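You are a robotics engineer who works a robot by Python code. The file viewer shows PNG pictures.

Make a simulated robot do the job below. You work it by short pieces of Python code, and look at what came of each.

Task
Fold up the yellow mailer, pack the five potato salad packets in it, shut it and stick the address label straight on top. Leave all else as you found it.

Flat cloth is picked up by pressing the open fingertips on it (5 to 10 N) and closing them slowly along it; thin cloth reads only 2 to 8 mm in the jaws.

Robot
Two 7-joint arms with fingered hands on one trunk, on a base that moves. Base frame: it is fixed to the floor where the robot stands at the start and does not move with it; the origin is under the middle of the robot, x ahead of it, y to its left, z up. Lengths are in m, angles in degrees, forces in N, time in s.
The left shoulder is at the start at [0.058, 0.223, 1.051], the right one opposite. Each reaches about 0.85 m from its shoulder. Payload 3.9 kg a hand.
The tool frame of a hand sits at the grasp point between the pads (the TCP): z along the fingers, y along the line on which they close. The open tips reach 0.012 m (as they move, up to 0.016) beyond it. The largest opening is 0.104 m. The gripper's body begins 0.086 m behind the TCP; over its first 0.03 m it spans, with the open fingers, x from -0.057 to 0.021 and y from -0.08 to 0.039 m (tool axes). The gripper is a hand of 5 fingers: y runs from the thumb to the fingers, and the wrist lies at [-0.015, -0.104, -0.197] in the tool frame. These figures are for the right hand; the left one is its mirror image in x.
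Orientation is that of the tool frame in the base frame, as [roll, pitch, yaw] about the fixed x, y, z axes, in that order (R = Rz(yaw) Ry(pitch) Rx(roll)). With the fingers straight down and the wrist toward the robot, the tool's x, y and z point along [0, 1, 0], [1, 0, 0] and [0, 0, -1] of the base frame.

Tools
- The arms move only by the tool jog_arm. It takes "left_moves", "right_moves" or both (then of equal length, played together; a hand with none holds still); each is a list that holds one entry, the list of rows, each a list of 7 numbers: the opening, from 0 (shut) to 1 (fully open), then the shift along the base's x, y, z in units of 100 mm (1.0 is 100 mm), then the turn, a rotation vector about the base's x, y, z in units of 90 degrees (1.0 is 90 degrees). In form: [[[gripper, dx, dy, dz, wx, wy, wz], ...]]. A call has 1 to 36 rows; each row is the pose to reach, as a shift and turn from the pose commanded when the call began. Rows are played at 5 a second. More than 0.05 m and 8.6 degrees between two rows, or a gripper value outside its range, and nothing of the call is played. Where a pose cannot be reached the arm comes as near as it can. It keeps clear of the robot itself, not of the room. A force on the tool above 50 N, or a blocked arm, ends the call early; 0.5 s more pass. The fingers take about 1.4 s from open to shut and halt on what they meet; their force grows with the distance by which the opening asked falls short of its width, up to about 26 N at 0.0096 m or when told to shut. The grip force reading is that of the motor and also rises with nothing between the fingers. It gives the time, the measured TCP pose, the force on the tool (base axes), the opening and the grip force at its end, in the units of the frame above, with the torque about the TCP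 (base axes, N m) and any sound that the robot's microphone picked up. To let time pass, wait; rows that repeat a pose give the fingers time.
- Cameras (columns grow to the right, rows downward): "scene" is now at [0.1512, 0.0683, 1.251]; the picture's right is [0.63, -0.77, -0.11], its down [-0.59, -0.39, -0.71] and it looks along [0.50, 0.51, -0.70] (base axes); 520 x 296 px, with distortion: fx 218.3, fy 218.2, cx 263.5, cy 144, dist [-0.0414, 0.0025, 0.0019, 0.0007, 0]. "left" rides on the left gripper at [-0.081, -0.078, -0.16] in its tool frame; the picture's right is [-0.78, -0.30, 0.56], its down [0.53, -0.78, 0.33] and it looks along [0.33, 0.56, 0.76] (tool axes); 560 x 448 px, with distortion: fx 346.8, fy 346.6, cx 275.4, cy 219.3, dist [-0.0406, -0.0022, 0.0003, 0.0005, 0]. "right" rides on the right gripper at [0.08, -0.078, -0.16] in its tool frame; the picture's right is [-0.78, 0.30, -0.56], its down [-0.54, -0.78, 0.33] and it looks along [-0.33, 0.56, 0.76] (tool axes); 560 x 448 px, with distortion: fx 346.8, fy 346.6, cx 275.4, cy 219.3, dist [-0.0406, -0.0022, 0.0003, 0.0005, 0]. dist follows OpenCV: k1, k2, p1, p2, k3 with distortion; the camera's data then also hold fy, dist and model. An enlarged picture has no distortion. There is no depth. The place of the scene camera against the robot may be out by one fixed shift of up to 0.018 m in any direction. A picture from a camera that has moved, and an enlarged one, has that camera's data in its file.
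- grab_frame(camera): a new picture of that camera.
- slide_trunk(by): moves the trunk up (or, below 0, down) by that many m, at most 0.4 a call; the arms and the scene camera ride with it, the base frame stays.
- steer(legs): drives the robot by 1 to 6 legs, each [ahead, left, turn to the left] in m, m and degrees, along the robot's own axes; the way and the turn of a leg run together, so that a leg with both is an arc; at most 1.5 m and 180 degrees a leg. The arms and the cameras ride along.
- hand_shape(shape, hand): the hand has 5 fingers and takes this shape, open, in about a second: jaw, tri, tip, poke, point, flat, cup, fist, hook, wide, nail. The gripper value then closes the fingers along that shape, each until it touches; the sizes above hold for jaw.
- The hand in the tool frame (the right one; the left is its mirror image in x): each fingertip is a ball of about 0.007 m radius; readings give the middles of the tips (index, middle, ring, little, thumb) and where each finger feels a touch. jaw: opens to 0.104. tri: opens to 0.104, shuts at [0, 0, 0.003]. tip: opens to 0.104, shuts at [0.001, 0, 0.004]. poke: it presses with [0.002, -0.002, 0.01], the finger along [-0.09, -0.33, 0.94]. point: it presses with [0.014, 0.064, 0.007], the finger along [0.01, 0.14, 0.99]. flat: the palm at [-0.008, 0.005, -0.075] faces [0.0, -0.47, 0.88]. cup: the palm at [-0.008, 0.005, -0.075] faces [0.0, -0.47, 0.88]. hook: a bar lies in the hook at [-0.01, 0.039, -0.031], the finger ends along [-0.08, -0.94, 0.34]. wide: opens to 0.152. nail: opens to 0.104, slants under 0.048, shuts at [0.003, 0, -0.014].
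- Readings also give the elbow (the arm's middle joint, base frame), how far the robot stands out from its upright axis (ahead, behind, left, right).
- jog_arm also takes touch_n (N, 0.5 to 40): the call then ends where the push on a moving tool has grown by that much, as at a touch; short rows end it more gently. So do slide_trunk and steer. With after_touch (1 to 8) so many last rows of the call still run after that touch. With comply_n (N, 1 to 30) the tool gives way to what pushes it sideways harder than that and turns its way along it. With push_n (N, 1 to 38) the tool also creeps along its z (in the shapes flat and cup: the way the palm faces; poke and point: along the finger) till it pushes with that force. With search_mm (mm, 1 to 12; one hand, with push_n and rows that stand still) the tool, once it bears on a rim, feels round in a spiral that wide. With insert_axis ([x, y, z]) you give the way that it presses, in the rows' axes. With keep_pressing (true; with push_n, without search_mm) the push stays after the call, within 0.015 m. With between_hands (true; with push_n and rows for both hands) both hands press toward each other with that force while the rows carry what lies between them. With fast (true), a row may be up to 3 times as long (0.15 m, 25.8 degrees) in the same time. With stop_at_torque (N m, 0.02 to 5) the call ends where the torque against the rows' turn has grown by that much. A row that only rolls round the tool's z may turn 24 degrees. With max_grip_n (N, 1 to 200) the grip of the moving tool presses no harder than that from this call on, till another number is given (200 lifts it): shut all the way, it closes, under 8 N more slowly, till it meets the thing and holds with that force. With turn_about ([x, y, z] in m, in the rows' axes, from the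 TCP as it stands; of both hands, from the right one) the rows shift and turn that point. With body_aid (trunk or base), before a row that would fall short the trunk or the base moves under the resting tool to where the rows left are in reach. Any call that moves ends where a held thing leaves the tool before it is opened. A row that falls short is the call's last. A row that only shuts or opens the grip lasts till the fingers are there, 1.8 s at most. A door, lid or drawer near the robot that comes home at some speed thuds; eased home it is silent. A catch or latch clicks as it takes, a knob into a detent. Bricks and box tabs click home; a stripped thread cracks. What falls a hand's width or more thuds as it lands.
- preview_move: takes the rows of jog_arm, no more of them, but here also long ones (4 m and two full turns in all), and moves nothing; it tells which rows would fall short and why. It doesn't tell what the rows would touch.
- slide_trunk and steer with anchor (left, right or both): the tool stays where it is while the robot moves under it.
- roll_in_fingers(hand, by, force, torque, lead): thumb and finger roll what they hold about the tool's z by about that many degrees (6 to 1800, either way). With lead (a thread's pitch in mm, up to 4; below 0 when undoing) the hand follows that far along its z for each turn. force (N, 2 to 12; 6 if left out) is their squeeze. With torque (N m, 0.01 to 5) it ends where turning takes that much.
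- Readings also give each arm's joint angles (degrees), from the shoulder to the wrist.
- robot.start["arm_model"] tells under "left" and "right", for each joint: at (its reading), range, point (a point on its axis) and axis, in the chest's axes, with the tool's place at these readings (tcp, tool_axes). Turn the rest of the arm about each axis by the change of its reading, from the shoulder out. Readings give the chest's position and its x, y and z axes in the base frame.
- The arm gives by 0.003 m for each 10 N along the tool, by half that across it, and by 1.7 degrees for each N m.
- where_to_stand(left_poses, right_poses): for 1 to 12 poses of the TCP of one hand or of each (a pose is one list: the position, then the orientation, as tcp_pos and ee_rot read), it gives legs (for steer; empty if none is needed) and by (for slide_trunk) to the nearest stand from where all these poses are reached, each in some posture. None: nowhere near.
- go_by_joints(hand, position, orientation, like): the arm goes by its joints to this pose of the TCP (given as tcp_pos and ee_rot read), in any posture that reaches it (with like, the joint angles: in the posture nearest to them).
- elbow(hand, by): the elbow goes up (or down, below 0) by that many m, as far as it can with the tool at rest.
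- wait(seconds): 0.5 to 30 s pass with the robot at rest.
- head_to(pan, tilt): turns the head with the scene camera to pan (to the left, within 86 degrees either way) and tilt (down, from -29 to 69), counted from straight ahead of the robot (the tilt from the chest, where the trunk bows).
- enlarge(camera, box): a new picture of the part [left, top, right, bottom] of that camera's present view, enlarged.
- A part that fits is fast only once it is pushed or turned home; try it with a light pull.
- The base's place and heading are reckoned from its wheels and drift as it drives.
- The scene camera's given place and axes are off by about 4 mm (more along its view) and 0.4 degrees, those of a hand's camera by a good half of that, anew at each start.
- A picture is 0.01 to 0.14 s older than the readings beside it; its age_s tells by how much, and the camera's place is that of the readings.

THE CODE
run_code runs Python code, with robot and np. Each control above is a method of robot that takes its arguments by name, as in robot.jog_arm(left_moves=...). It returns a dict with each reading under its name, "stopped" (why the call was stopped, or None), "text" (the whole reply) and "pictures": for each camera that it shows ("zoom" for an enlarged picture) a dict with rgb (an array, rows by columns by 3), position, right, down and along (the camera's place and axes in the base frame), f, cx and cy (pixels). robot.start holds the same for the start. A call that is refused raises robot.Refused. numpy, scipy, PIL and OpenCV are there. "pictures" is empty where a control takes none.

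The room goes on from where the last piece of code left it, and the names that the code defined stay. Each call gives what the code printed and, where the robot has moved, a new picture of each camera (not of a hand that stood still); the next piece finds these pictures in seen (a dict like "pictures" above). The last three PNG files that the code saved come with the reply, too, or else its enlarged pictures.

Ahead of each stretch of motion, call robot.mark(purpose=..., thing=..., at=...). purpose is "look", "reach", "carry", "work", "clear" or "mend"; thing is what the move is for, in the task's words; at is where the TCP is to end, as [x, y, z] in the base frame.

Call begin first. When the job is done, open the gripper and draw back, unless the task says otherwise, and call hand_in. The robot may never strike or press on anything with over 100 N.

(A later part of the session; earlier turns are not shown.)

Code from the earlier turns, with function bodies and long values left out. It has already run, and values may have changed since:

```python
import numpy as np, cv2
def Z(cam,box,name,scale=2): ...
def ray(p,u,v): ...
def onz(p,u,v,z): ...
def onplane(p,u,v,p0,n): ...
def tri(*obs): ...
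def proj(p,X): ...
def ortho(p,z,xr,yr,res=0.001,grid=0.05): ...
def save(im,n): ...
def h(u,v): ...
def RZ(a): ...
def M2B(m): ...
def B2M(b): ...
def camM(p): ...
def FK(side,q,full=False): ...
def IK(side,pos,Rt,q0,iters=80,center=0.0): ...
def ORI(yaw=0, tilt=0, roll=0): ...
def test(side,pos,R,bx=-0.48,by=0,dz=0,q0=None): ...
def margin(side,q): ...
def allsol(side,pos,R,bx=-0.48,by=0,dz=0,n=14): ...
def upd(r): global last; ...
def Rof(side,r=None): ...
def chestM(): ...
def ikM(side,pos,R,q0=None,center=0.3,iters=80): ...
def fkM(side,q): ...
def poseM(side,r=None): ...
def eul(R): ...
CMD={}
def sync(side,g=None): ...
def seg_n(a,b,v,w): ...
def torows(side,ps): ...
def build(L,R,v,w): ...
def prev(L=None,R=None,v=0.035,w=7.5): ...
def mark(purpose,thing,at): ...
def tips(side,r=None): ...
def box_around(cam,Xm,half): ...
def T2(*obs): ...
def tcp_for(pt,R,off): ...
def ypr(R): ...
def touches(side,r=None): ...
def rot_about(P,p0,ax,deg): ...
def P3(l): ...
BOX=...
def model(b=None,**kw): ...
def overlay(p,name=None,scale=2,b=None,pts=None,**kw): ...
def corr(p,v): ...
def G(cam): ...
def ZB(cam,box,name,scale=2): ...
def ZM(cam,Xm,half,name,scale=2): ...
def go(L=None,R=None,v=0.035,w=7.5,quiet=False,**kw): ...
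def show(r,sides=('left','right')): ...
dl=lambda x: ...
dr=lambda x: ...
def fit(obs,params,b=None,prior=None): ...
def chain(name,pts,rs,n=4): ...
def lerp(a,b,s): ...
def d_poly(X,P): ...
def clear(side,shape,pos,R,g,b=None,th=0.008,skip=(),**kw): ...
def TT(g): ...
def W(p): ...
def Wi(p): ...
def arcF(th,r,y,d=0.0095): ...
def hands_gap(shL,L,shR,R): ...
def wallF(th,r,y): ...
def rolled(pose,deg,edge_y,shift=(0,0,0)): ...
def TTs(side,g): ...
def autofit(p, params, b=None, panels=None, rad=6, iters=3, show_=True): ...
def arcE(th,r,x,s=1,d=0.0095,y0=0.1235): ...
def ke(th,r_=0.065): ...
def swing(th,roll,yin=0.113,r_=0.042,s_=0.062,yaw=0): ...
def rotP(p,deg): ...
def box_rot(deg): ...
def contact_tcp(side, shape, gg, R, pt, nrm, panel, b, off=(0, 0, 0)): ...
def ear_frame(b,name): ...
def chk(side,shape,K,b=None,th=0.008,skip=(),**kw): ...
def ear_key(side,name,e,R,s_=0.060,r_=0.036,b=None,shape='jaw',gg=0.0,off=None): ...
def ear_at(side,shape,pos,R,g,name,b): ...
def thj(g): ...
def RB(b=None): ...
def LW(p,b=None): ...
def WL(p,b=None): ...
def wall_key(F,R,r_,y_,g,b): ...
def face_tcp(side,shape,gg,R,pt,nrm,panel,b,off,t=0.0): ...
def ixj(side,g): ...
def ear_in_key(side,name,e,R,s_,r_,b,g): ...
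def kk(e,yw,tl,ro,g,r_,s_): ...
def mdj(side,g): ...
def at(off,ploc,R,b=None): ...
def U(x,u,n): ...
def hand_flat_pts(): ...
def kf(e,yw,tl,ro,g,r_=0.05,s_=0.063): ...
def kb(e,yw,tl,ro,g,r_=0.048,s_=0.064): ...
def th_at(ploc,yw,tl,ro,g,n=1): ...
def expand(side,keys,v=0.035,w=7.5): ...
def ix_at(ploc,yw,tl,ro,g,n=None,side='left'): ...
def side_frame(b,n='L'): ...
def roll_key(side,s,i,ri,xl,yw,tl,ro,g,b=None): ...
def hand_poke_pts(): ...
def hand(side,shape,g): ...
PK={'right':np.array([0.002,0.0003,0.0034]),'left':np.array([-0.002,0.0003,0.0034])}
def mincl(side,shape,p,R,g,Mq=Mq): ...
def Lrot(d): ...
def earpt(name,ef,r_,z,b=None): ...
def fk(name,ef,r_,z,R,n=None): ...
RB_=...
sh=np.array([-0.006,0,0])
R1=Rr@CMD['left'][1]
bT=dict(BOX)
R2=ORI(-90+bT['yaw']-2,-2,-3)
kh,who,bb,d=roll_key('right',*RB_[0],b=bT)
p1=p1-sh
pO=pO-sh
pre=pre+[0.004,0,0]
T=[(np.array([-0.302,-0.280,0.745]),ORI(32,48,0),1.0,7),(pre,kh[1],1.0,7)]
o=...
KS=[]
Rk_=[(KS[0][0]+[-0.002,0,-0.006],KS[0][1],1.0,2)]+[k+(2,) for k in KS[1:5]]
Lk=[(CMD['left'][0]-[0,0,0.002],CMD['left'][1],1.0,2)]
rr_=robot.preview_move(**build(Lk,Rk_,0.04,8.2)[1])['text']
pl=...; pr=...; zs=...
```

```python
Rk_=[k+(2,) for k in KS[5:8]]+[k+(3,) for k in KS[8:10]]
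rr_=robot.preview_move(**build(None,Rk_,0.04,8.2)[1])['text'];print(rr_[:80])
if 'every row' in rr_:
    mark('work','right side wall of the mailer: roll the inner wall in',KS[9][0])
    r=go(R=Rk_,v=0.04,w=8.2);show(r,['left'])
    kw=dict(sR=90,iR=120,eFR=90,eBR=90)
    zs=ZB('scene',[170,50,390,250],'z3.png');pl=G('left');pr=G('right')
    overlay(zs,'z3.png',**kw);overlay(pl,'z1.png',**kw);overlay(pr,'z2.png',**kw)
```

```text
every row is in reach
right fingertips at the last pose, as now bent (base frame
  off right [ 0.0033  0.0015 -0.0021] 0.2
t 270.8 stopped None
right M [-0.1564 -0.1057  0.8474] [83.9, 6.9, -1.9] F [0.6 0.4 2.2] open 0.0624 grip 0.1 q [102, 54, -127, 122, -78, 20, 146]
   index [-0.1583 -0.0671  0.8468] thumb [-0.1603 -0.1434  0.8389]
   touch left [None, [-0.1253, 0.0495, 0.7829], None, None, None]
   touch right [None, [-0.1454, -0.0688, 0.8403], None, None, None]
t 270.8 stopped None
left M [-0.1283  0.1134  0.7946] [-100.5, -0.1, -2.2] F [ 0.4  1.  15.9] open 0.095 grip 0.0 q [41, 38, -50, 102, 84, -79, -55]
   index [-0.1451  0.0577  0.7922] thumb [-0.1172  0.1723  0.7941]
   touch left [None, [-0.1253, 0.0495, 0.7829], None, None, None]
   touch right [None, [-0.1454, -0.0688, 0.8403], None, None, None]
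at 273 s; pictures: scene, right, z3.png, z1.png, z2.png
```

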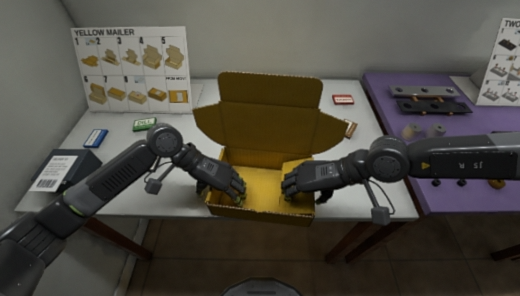

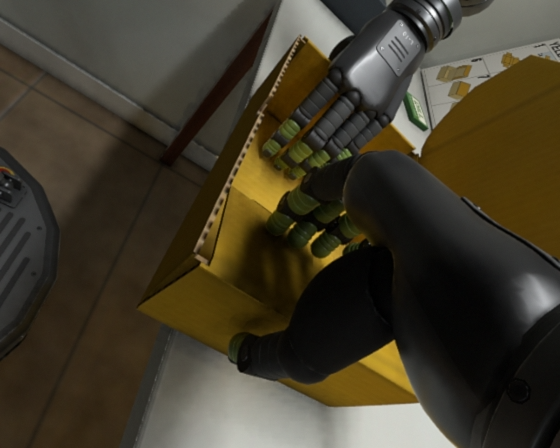

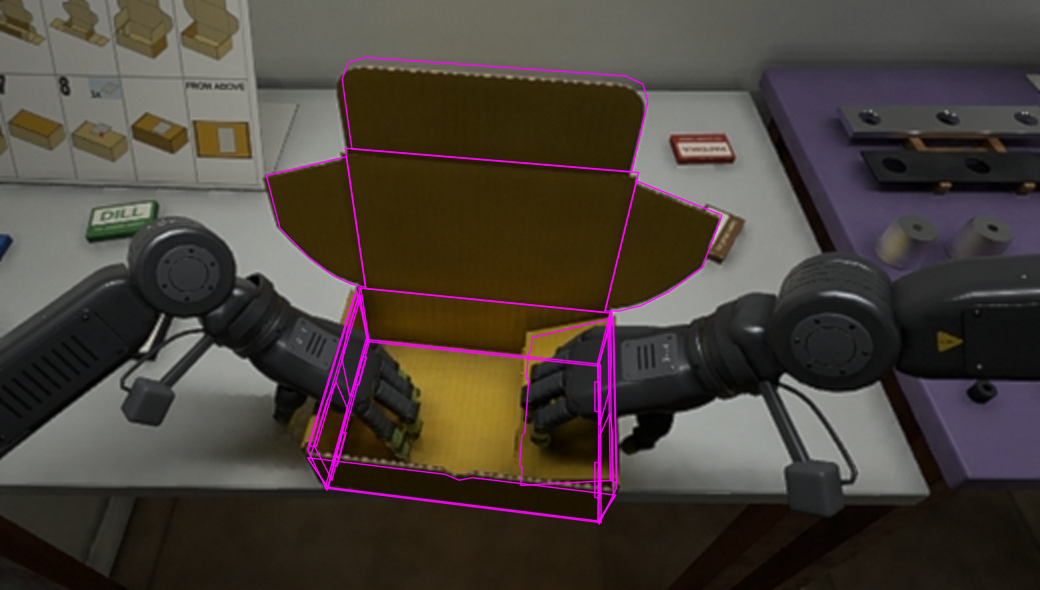

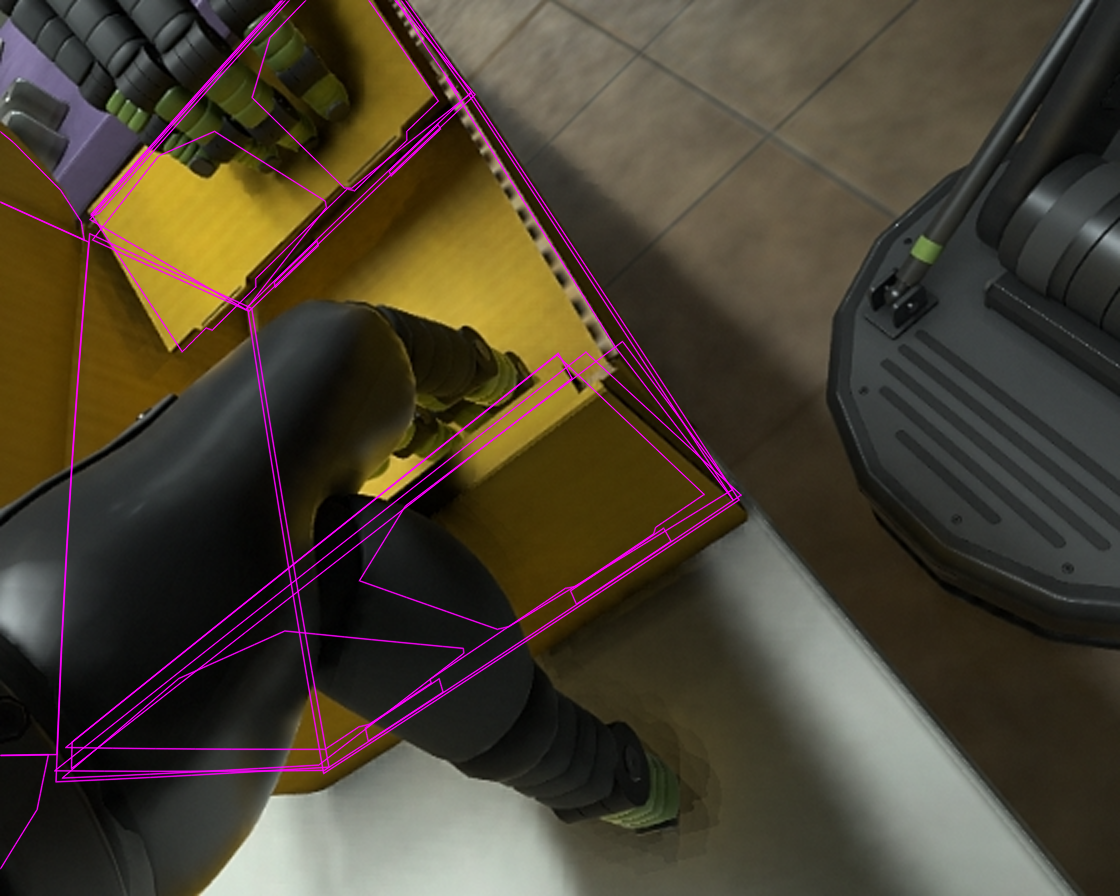

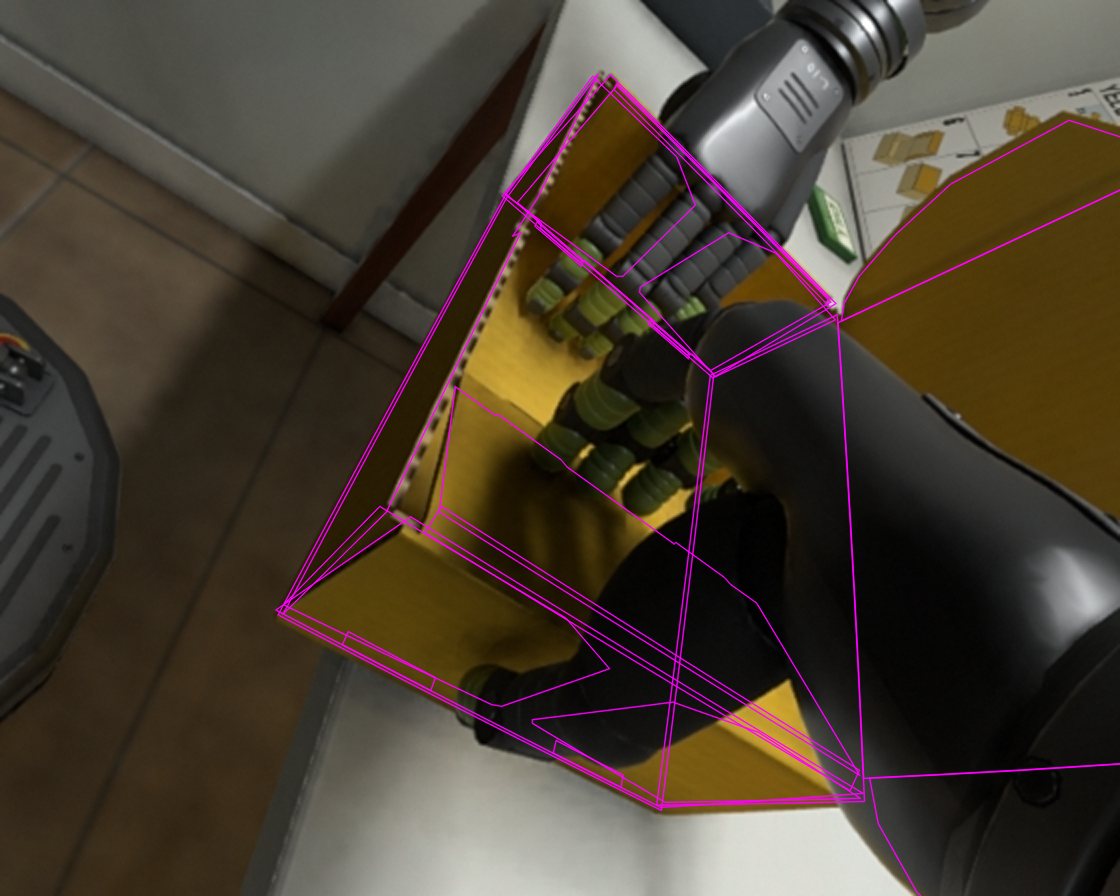

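```python
pe=KS[11][0]+[0,0.001,0]
Rk_=[KS[10]+(3,),(pe,KS[11][1],0.12,3),(pe,KS[11][1],0.0,2)]
rr_=robot.preview_move(**build(None,Rk_,0.04,8.2)[1])['text'];print(rr_[:80])
if 'every row' in rr_:
    mark('work','right side wall of the mailer: press the inner wall out against the ears',pe)
    r=go(R=Rk_,v=0.04,w=8.2,max_grip_n=200);show(r,['left'])
    BOX.update(sR=90,iR=178,eFR=90,eBR=90)
    zs=ZB('scene',[170,50,390,250],'z3.png');pl=ZB('left',[30,0,280,200],'z1.png');pr=G('right')
    overlay(zs,'z3.png');overlay(pr,'z2.png')
```

```text
every row is in reach
right fingertips at the last pose, as now bent (base frame
  off right [ 0.0023 -0.0032 -0.0027] 0.1
t 280.2 stopped None
right M [-0.1582 -0.124   0.8232] [83.8, -2.1, -0.9] F [0.3 2.8 0.2] open 0.0209 grip 17.4 q [98, 52, -124, 121, -90, 29, 158]
   index [-0.1626 -0.1058  0.8185] thumb [-0.1603 -0.1376  0.822 ]
   touch left [None, [-0.1258, 0.0483, 0.783], None, None, None]
   touch right [[-0.1623, -0.1098, 0.8171], [-0.1464, -0.1116, 0.817], None, None, [-0.1594, -0.133, 0.8219]]
  > left_mean force: [-1.26, -0.04, 16.55]
  > right_mean force: [-0.89, 1.32, -0.05]
t 280.2 stopped None
left M [-0.1277  0.1124  0.7946] [-100.7, 0.1, -2.3] F [-2.5  0.7 16.6] open 0.0952 grip 0.2 q [41, 38, -50, 102, 84, -79, -55]
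   index [-0.1447  0.0568  0.7925] thumb [-0.1163  0.1713  0.7939]
   touch left [None, [-0.1258, 0.0483, 0.783], None, None, None]
   touch right [[-0.1623, -0.1098, 0.8171], [-0.1464, -0.1116, 0.817], None, None, [-0.1594, -0.133, 0.8219]]
  > left_mean force: [-1.26, -0.04, 16.55]
  > right_mean force: [-0.89, 1.32, -0.05]
at 284 s; pictures: scene, right, z1.png, z3.png, z2.png
```

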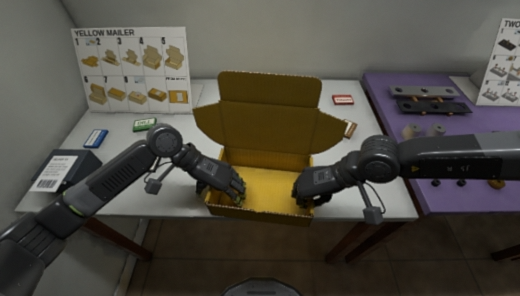

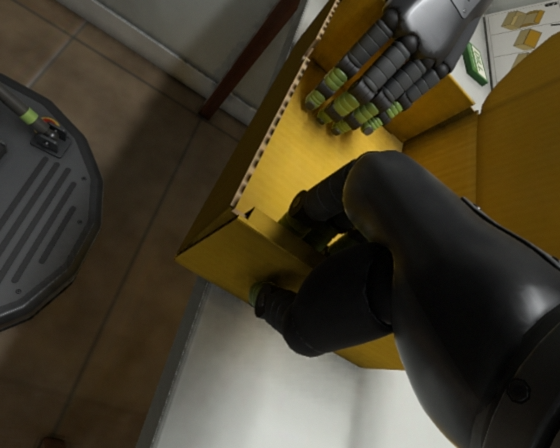

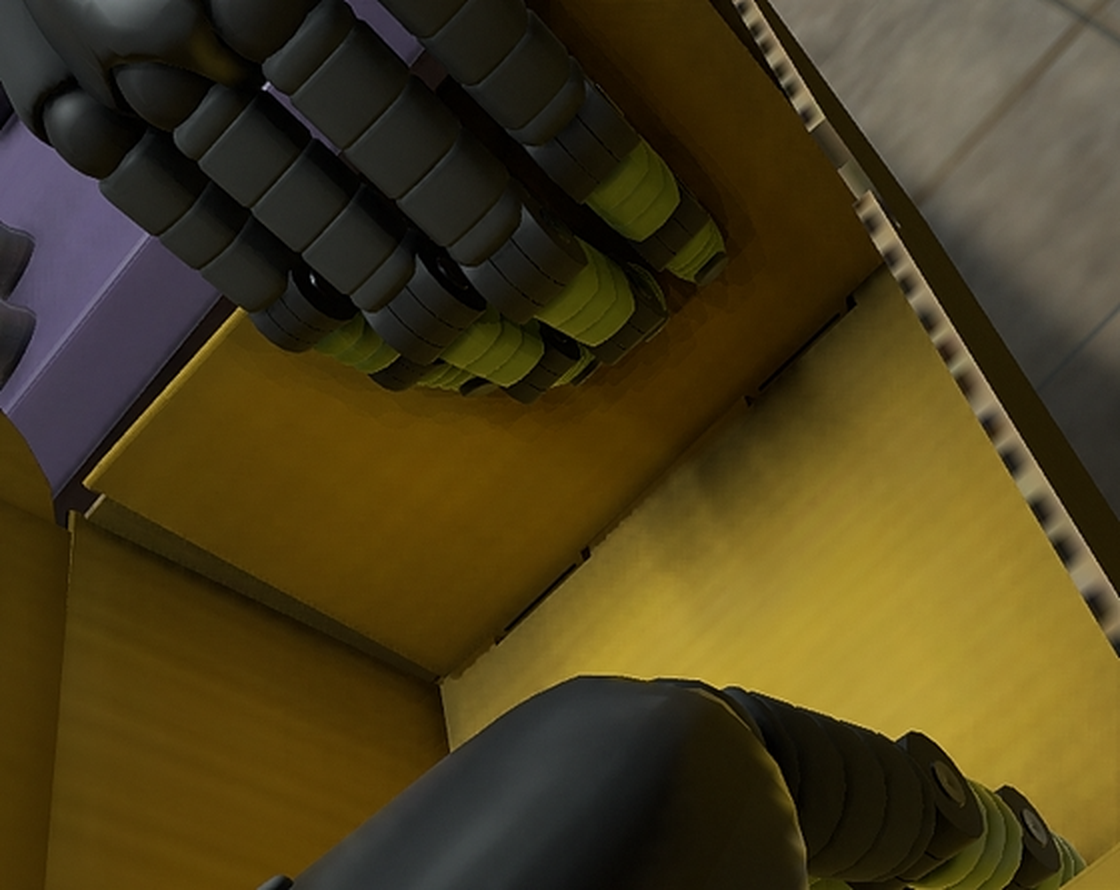

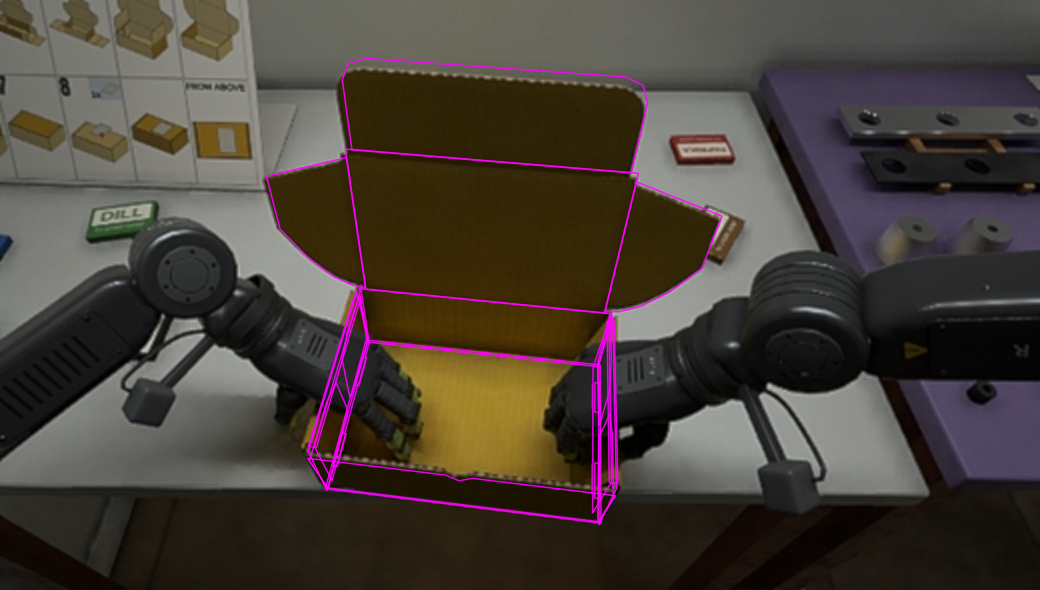

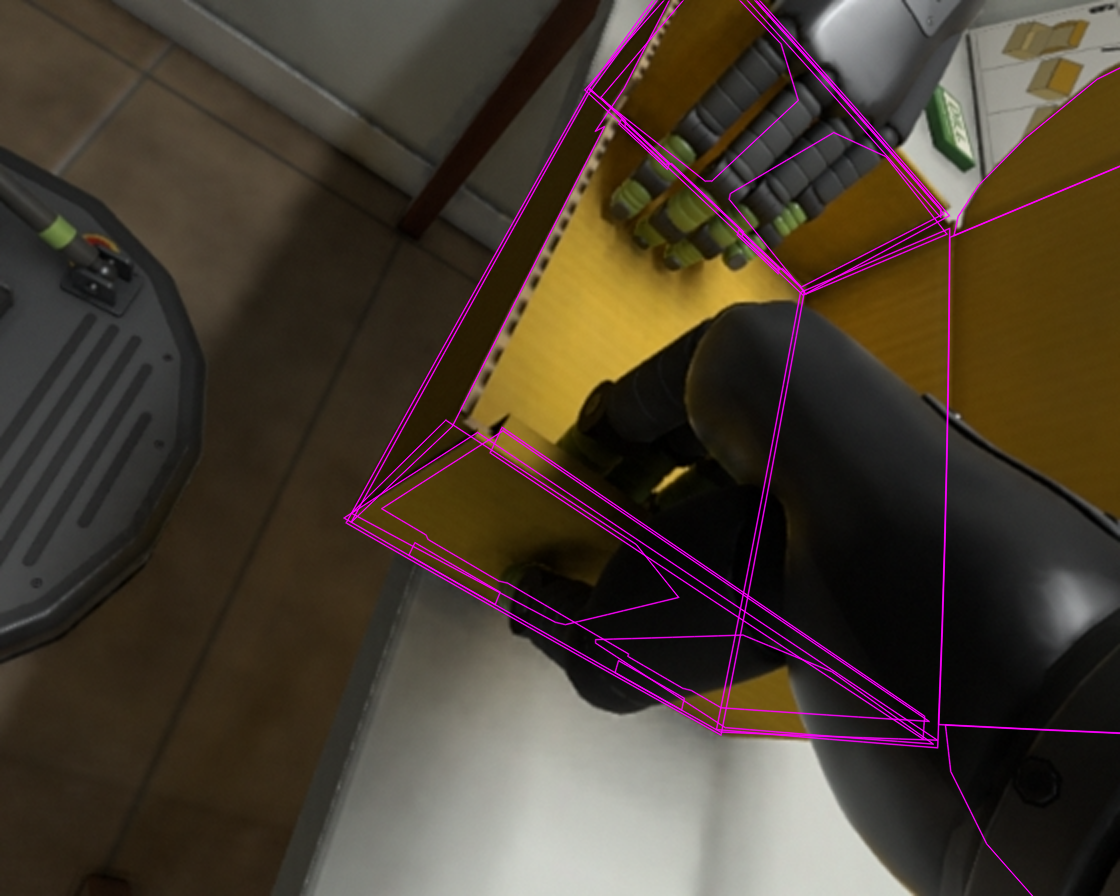

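```python
g_=robot.grab_frame(camera='right');print([k for k in g_.keys()]);print(g_['text'][:600])
pL,RL=poseM('left')
Lk=[(pL*[1,1,0]+[0,0,0.897],CMD['left'][1],1.0,3),(np.array([-0.125,0.06,0.935]),ORI(-62,15,0),1.0,5)]
pR=CMD['right'][0].copy();RR=CMD['right'][1]
Rk_=[(pR,RR,0.0,3),(pR+[0.078,-0.004,0.0],RR,0.0,5)]
bT={**BOX,'x':-0.046,'y':-0.012,'yaw':0}
P_,a_=build(Lk,Rk_,0.04,8.2)
for i,(l,r_) in enumerate(zip(P_['left'],P_['right'])):
    s=max(0,i-2)/5;bb={**BOX,**{k:BOX[k]+(bT[k]-BOX[k])*s for k in('x','y','yaw')}}
    print(l[0].round(3),clear('left','jaw',*l,b=bb,th=0.015),hands_gap('jaw',l,'jaw',(r_[0],r_[1],0.06)))
print(robot.preview_move(**a_)['text'][:100])
```

```text
['stopped', 'text', 'taken', 'pictures']
taken
[-0.129  0.114  0.823] {} ('l0', 'r2', 128)
[-0.128  0.113  0.86 ] {} ('ltip', 'l2', 124)
[-0.128  0.112  0.897] {} ('rtip', 'l2', 126)
[-0.127  0.107  0.901] {} ('mtip', 'm2', 121)
[-0.127  0.102  0.905] {} ('ixtip', 'ixbase', 117)
[-0.127  0.097  0.908] {} ('mtip', 'ixbase', 112)
[-0.127  0.091  0.912] {} ('mtip', 'ixbase', 109)
[-0.126  0.086  0.916] {} ('mtip', 'ixbase', 107)
[-0.126  0.081  0.92 ] {} ('ixtip', 'ixbase', 104)
[-0.126  0.076  0.924] {} ('ixtip', 'ixbase', 100)
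[-0.126  0.07   0.927] {} ('ixtip', 'ixbase', 96)
[-0.125  0.065  0.931] {} ('ixtip', 'palmtip', 93)
[-0.125  0.06   0.935] {} ('ixtip', 'palmtip', 90)
every row is in reach
left fingertips at the last pose, as now bent (base frame): [[0.533, 0.185, 0.
at 287 s; pictures: scene
```

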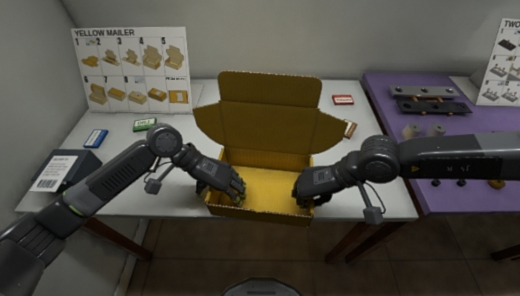

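```python
Lk=[(pL*[1,1,0]+[0,0,0.897],CMD['left'][1],1.0,3),(np.array([-0.135,0.03,0.925]),ORI(-55,18,0),1.0,7)]
Rk_=[(pR,RR,0.0,3),(pR+[0.078,-0.004,0.0],RR,0.0,6)]
rr_=robot.preview_move(**build(Lk,Rk_,0.04,8.2)[1])['text'];print(rr_[:80])
if 'every row' in rr_:
    mark('carry','mailer: slide it back from the table edge',pR+[0.078,-0.004,0])
    r=go(L=Lk,R=Rk_,v=0.04,w=8.2)
    r=upd(robot.hand_shape(shape='poke',hand='left'));CMD['left'][2]=1.0;show(r)
    zs=ZB('scene',[170,50,390,250],'z3.png');pl=G('left');pr=G('right')
    overlay(zs,'z3.png',b=bT);overlay(pr,'z2.png',b=bT);overlay(pl,'z1.png',b=bT)
```

```text
every row is in reach
left fingertips at the last pose, as now bent (base frame)
  off left [0.0016 0.0013 0.    ] 0.2
  off right [ 0.0007 -0.0024 -0.0012] 0.3
t 292.3 stopped None
left M [-0.1334  0.0313  0.925 ] [-55.0, 17.8, -0.1] F [ 1.  -0.  -0.2] open 0.0952 grip 0.1 q [34, 36, -41, 134, 47, -68, 11]
   index [-0.1066 -0.018   0.9403] thumb [-0.1659  0.0781  0.9061]
right M [-0.0817 -0.1271  0.8247] [83.8, -2.1, -0.7] F [-0.2  0.4  0. ] open 0.0098 grip 25.8 q [94, 47, -116, 104, -72, 36, 139]
   index [-0.0857 -0.1153  0.8207] thumb [-0.0826 -0.1358  0.824 ]
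   touch right [[-0.0868, -0.1198, 0.8206], [-0.0708, -0.1222, 0.8219], [-0.0543, -0.1253, 0.8249], [-0.0399, -0.1282, 0.8384], [-0.083, -0.1298, 0.8238]]
t 294.3 stopped None
left M [-0.1335  0.0313  0.925 ] [-55.0, 17.8, -0.1] F [ 0.4  0.4 -0.5] open 0.0001 grip 0.2 q [34, 36, -41, 134, 47, -68, 11]
   index [-0.1305  0.0236  0.9221] thumb [-0.1485  0.0346  0.9605]
right M [-0.0819 -0.1272  0.8246] [83.8, -2.1, -0.7] F [ 0.4 -1.3  0. ] open 0.0099 grip 26.1 q [94, 47, -116, 104, -72, 36, 139]
   index [-0.0859 -0.1155  0.8206] thumb [-0.0828 -0.1359  0.8239]
   touch right [[-0.0869, -0.1203, 0.8201], [-0.0706, -0.1219, 0.8217], [-0.0546, -0.1256, 0.8257], [-0.0405, -0.1282, 0.8373], [-0.0831, -0.1311, 0.8238]]
at 294 s; pictures: scene, right, left, z3.png, z2.png, z1.png
```

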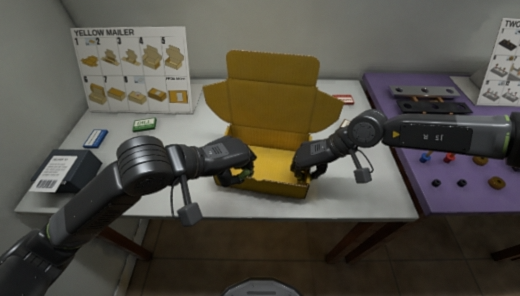

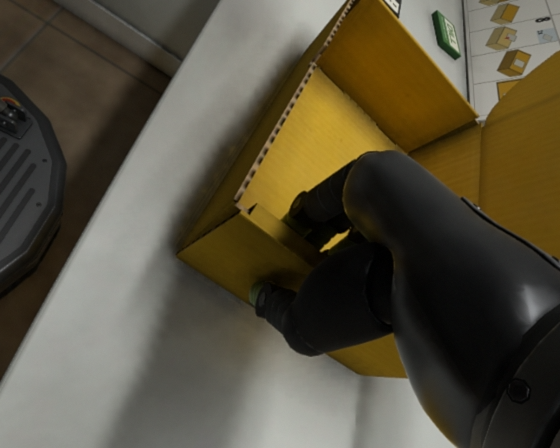

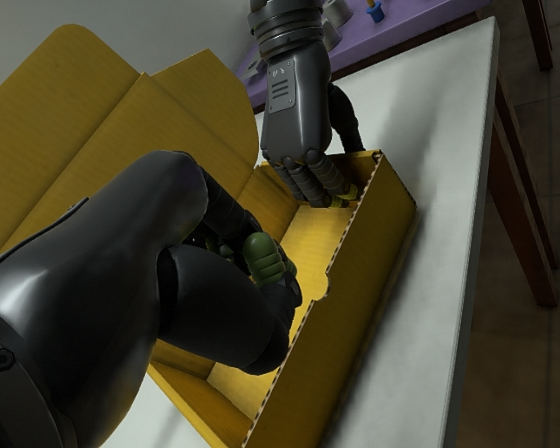

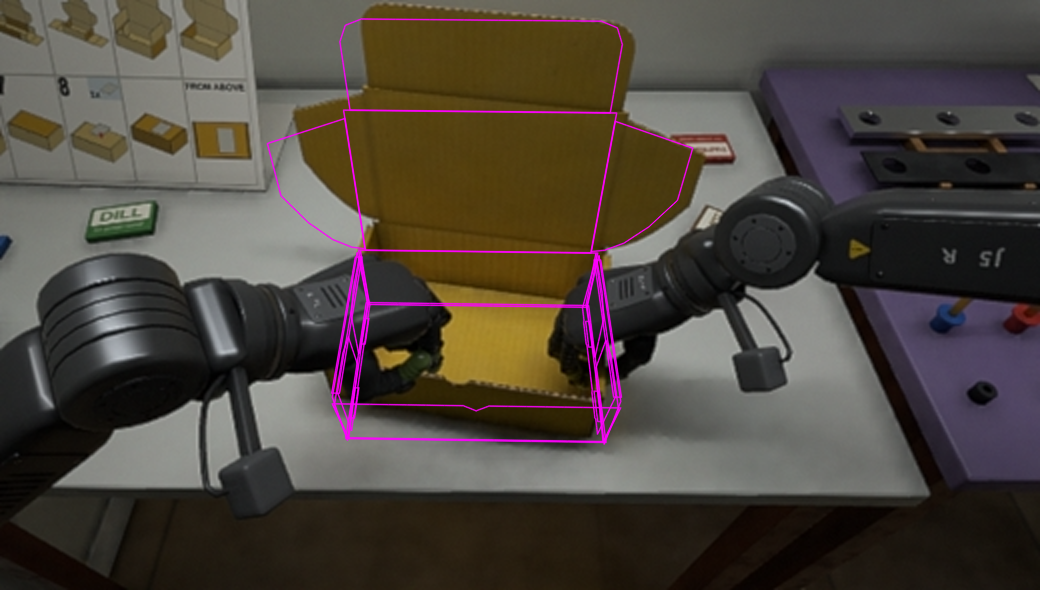

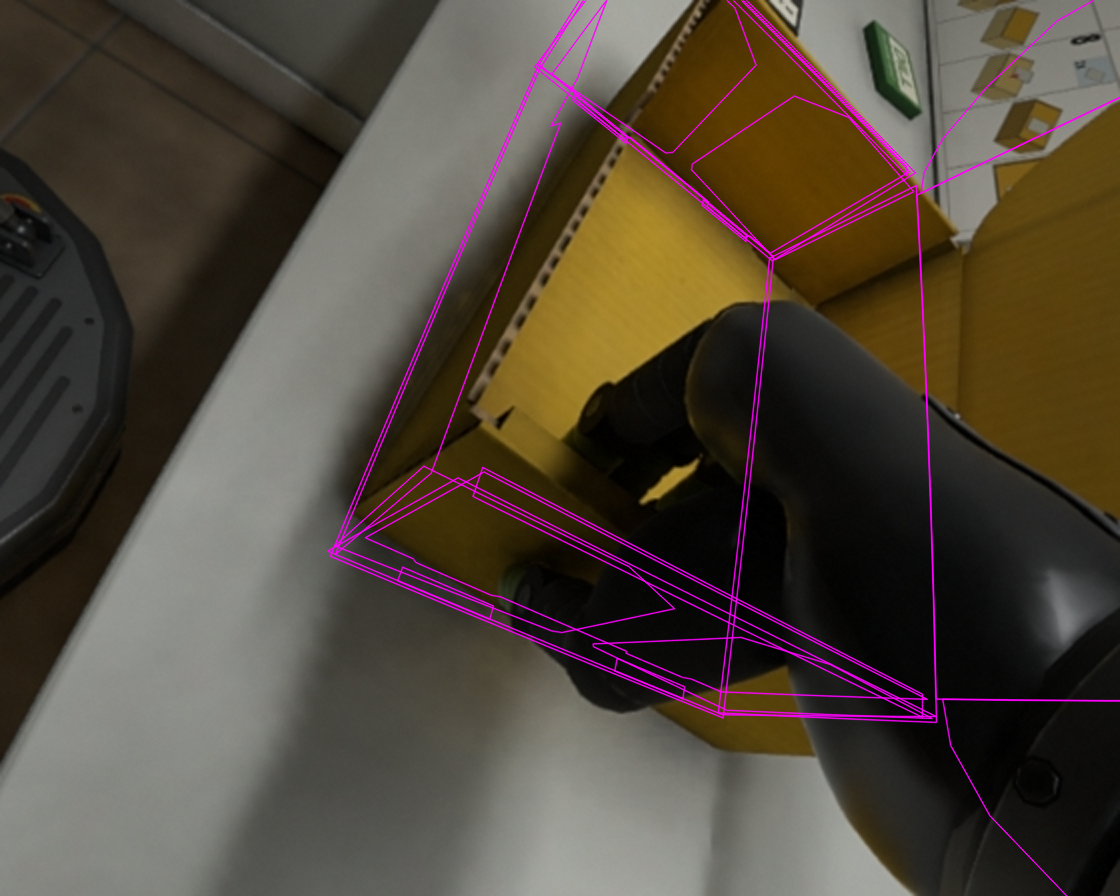

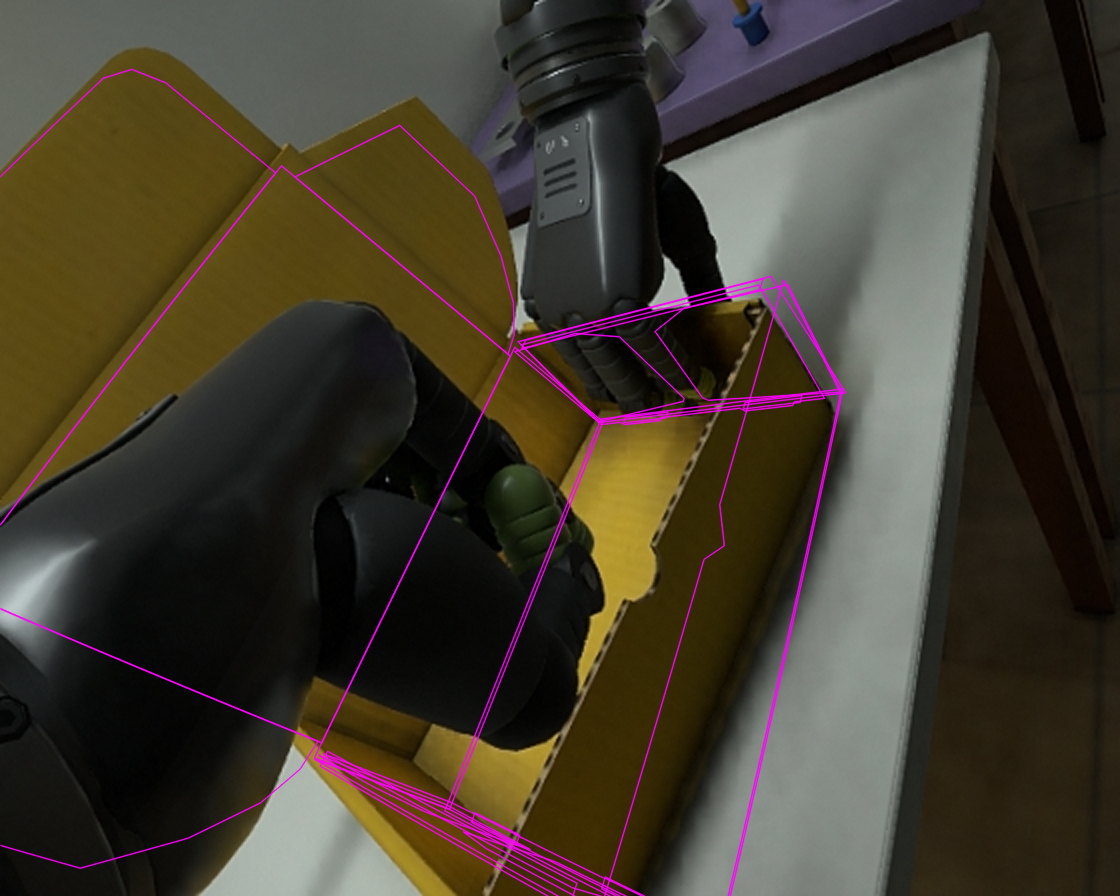

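```python
o=fit([(pr,(354,508),'sR',3),(pr,(722,749),'sR',0),(pr,(815,305),'bottom',0),(pl,(834,414),'sR',3),(pl,(414,760),'bottom',0)],['x','y','yaw'],{**bT,'yaw':-7,'x':-0.03})
BOX.update(o)
X=LW((-0.070,-0.1205,0.088))
a=ZM('left',X,40,'z1.png');b=ZM('right',X,50,'z2.png')
```

```text
{'x': -0.0253, 'y': -0.012, 'yaw': -8.817} res [-0.3  1.8 -1.1 -2.1  0.7  3.1  0.5  0.8  0.1  1.8]
at 294 s; pictures: z1.png, z2.png
```

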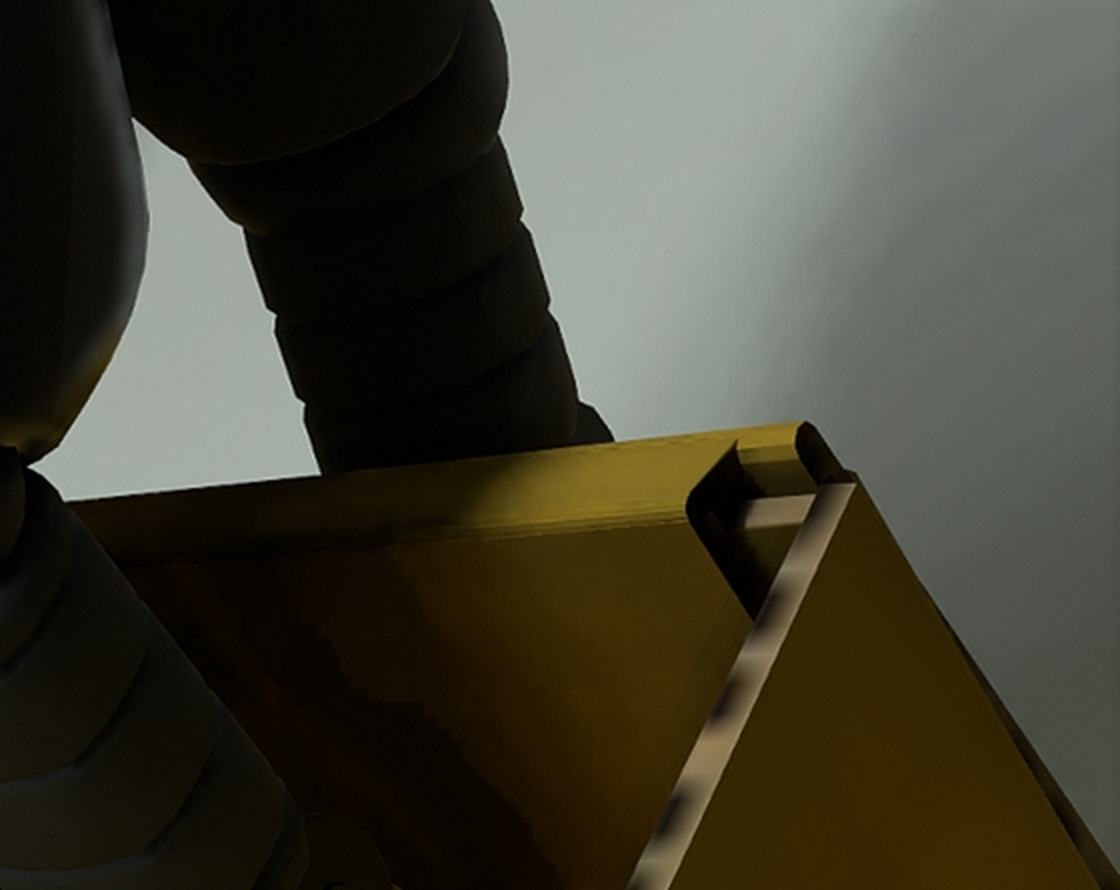

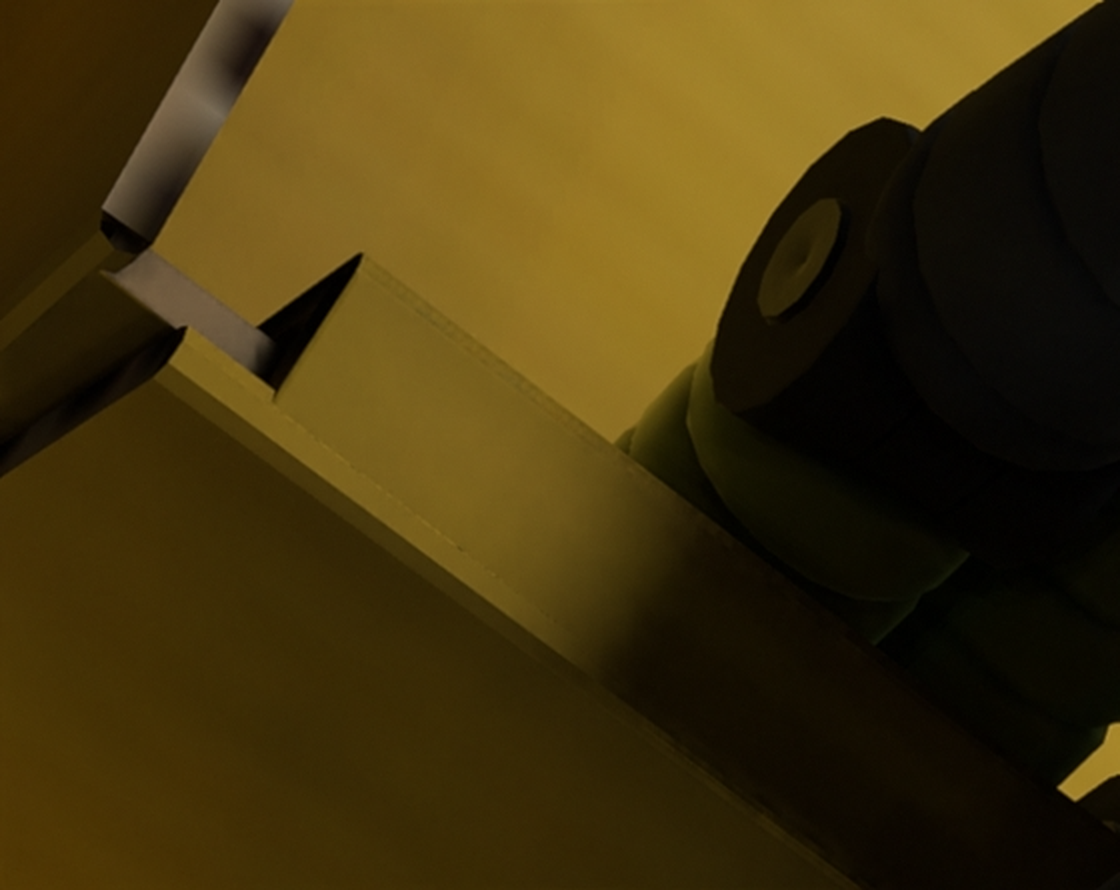

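```python
A,e=T2((a,690,497),(b,362,255));B,e2=T2((a,737,441),(b,275,402));print(A,e,B,e2,WL(A),WL(B))
ex=LW((1,0,0))-LW((0,0,0));ey=LW((0,1,0))-LW((0,0,0))
tgt=A+ex*0.0095-ey*0.0003;tgt[2]=A[2]+0.011
Rk=ORI(-22,28,0);ph=tgt-Rk@PK['left']
pR,RR=poseM('right')
Lk=[(ph*0.6+CMD['left'][0]*0.4+[-0.012,0,0.008],ORI(-35,24,0),1.0,3),(ph+[-0.003,0,0.006],Rk,1.0,2),(ph,Rk,1.0,1)]
for p,R,g in expand('left',Lk,0.04,8.2): print(p.round(3),hands_gap('poke',(p,R,1.0),'jaw',(pR,RR,0.06)),clear('left','poke',p,R,1.0))
Rk_=[(CMD['right'][0],CMD['right'][1],0.0,1)]
rr_=robot.preview_move(**build(Lk+[(ph-[0,0,0.035],Rk,1.0,2)],Rk_,0.04,8.2)[1])['text'];print(rr_[:200])
```

```text
[-0.1223109  -0.11563045  0.86903341] [0.0003, 0.0003] [-0.12298163 -0.12193816  0.86703112] [0.0003, 0.0003] [-0.07998014 -0.11727558  0.08603341] [-0.0796761  -0.12361156  0.08403112]
[-0.134  0.002  0.919] ('ixtip', 'ixbase', 89) {}
[-0.134 -0.027  0.913] ('ixtip', 'ixbase', 63) {}
[-0.134 -0.056  0.908] ('ix0', 'palmtip', 41) {}
[-0.125 -0.086  0.898] ('ix1', 'palmtip', 17) {}
[-0.117 -0.115  0.889] ('ix1', 'palmtip', 1) {}
[-0.114 -0.115  0.883] ('ix2', 'palmtip', -2) {'sR': ('ixtip', 6), 'tR': ('ixtip', 6), 'iR': ('ixtip', 5)}
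every row is in reach
left fingertips at the last pose, as now bent (base frame): [[0.584, 0.067, 0.847], [0.551, 0.076, 0.886], [0.543, 0.092, 0.89], [0.539, 0.105, 0.895], [0.559, 0.057, 0.881]]
rig
at 294 s; pictures: scene
```

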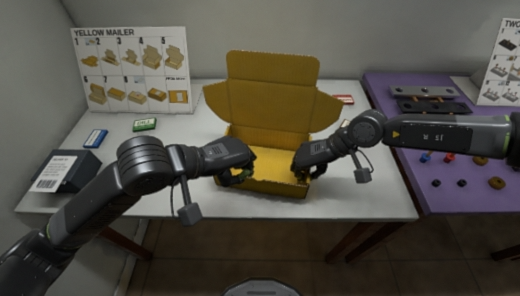

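```python
def onplane(p,u,v,pt,n):
    P0=onz(p,*h(u,v),0.8);P1=onz(p,*h(u,v),0.9);d=P1-P0;return P0+d*((pt-P0)@n)/(d@n)
pl=ZB('left',[230,0,410,220],'z1.png')
for uv in[(148,220),(110,20),(60,450)]:
    print(uv,WL(onplane(a,*uv,LW((0,-0.108,0)),ey)).round(4))
print(WL(onplane(a,508,60,LW((0,-0.16,0)),ey)).round(4))
for tl in(28,34,40):
  for yw in(-22,-10,-35):
    R=ORI(yw,tl,0);t=A+ex*0.0075;t[2]=A[2]+0.001;p=t-R@PK['left']
    N,P,rr=hand('left','poke',1);Xl=np.array([WL(x) for x in P@R.T+p])
    sel=[i for i,n in enumerate(N) if n.startswith('ix')]
    print(tl,yw,hands_gap('poke',(p,R,1.0),'jaw',(pR,RR,0.06)),'max x of index',(Xl[sel,0]+rr[sel]).max().round(4),clear('left','poke',p,R,1.0,skip=('sR','tR','iR','eFR')))
```

```text
(148, 220) [-0.0664 -0.108   0.1236]
(110, 20) [-0.0739 -0.108   0.1384]
(60, 450) [-0.0468 -0.108   0.1059]
[-0.0468 -0.16    0.0872]
28 -22 ('ix2', 'palmtip', 0) max x of index -0.0617 {}
28 -10 ('ix2', 'palmtip', -1) max x of index -0.0608 {}
28 -35 ('r2', 'palmtip', -1) max x of index -0.0628 {}
34 -22 ('ix2', 'palmtip', 4) max x of index -0.0655 {}
34 -10 ('ix2', 'palmtip', 3) max x of index -0.0655 {}
34 -35 ('r2', 'palmtip', 2) max x of index -0.0655 {}
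40 -22 ('ix2', 'palmtip', 9) max x of index -0.0655 {}
40 -10 ('ix2', 'palmtip', 8) max x of index -0.0655 {}
40 -35 ('r2', 'palmtip', 7) max x of index -0.0655 {}
at 294 s; pictures: z1.png
```

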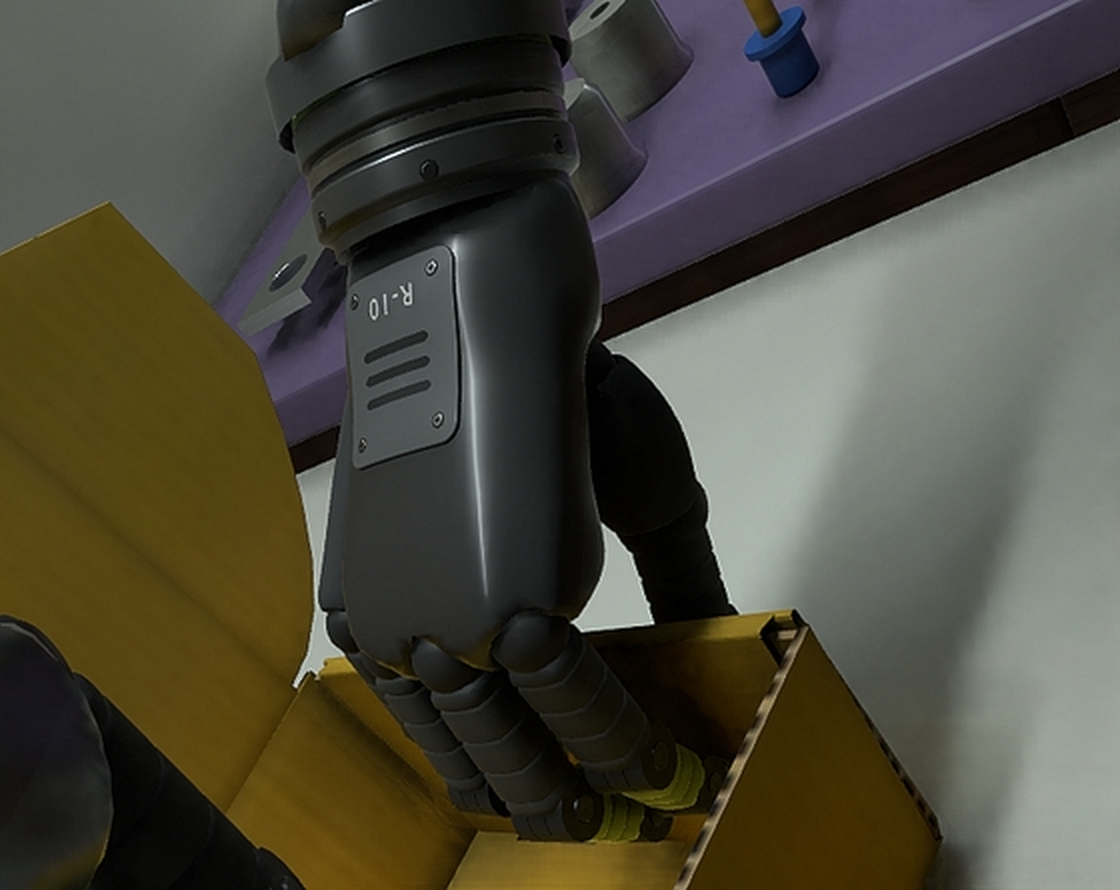

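```python
Rk=ORI(-22,30,0)
tgt=A+ex*0.0085-ey*0.0003;tgt[2]=A[2]+0.013;ph=tgt-Rk@PK['left']
pRl=CMD['right'][0].copy();pRl[2]=0.7945
Rk_=[(CMD['right'][0],CMD['right'][1],0.0,1),(pRl,CMD['right'][1],0.0,4)]
Lk=[(ph*0.6+CMD['left'][0]*0.4+[-0.014,0,0.008],ORI(-35,25,0),1.0,4),(ph+[-0.008,0,0.006],Rk,1.0,2),(ph,Rk,1.0,2)]
for p,R,g in expand('left',Lk,0.04,8.2): print(p.round(3),hands_gap('poke',(p,R,1.0),'jaw',(pRl+[0,0,0.006],RR,0.06)),clear('left','poke',p,R,1.0))
rr_=robot.preview_move(**build(Lk,Rk_,0.04,8.2)[1])['text'];print(rr_[:60])
if 'every row' in rr_:
    mark('reach','top of the right side wall of the mailer',ph)
    r=go(L=Lk,R=Rk_,v=0.04,w=8.2,max_grip_n=8)
    X=LW((-0.070,-0.1205,0.088))
    a=ZM('left',X,55,'z1.png');b=ZM('right',X,55,'z2.png')
```

```text
[-0.134  0.009  0.921] ('ixtip', 'palmtip', 101) {}
[-0.135 -0.012  0.917] ('ixtip', 'palmtip', 81) {}
[-0.136 -0.034  0.913] ('ixtip', 'palmtip', 62) {}
[-0.136 -0.056  0.909] ('ixtip', 'palmtip', 45) {}
[-0.13  -0.085  0.9  ] ('ixtip', 'palmtip', 22) {}
[-0.123 -0.115  0.891] ('ixtip', 'palmtip', 11) {}
[-0.119 -0.115  0.888] ('ix0', 'palmtip', 7) {}
[-0.115 -0.115  0.885] ('ix0', 'palmtip', 3) {'iR': ('ixtip', 7)}
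every row is in reach
left fingertips at the last pose, as n
  off right [0.0012 0.0001 0.0035] 0.5
t 297.1 stopped None
left M [-0.1147 -0.1146  0.8854] [-22.0, 30.0, 0.2] F [ 0.2 -0.4 -0.8] open 0.0001 grip 0.1 q [20, 2, -62, 119, -27, -74, 40]
   index [-0.1151 -0.1171  0.8823] thumb [-0.1396 -0.1121  0.9198]
right M [-0.0806 -0.127   0.798 ] [83.6, -1.9, -1.1] F [0.5 2.3 7.1] open 0.0103 grip 7.8 q [90, 46, -116, 102, -74, 33, 138]
   index [-0.0856 -0.1154  0.7936] thumb [-0.0815 -0.1375  0.7968]
   touch right [[-0.0867, -0.1206, 0.7938], [-0.07, -0.1233, 0.7957], None, None, [-0.0801, -0.1312, 0.7961]]
at 297 s; pictures: scene, right, left, z1.png, z2.png
```

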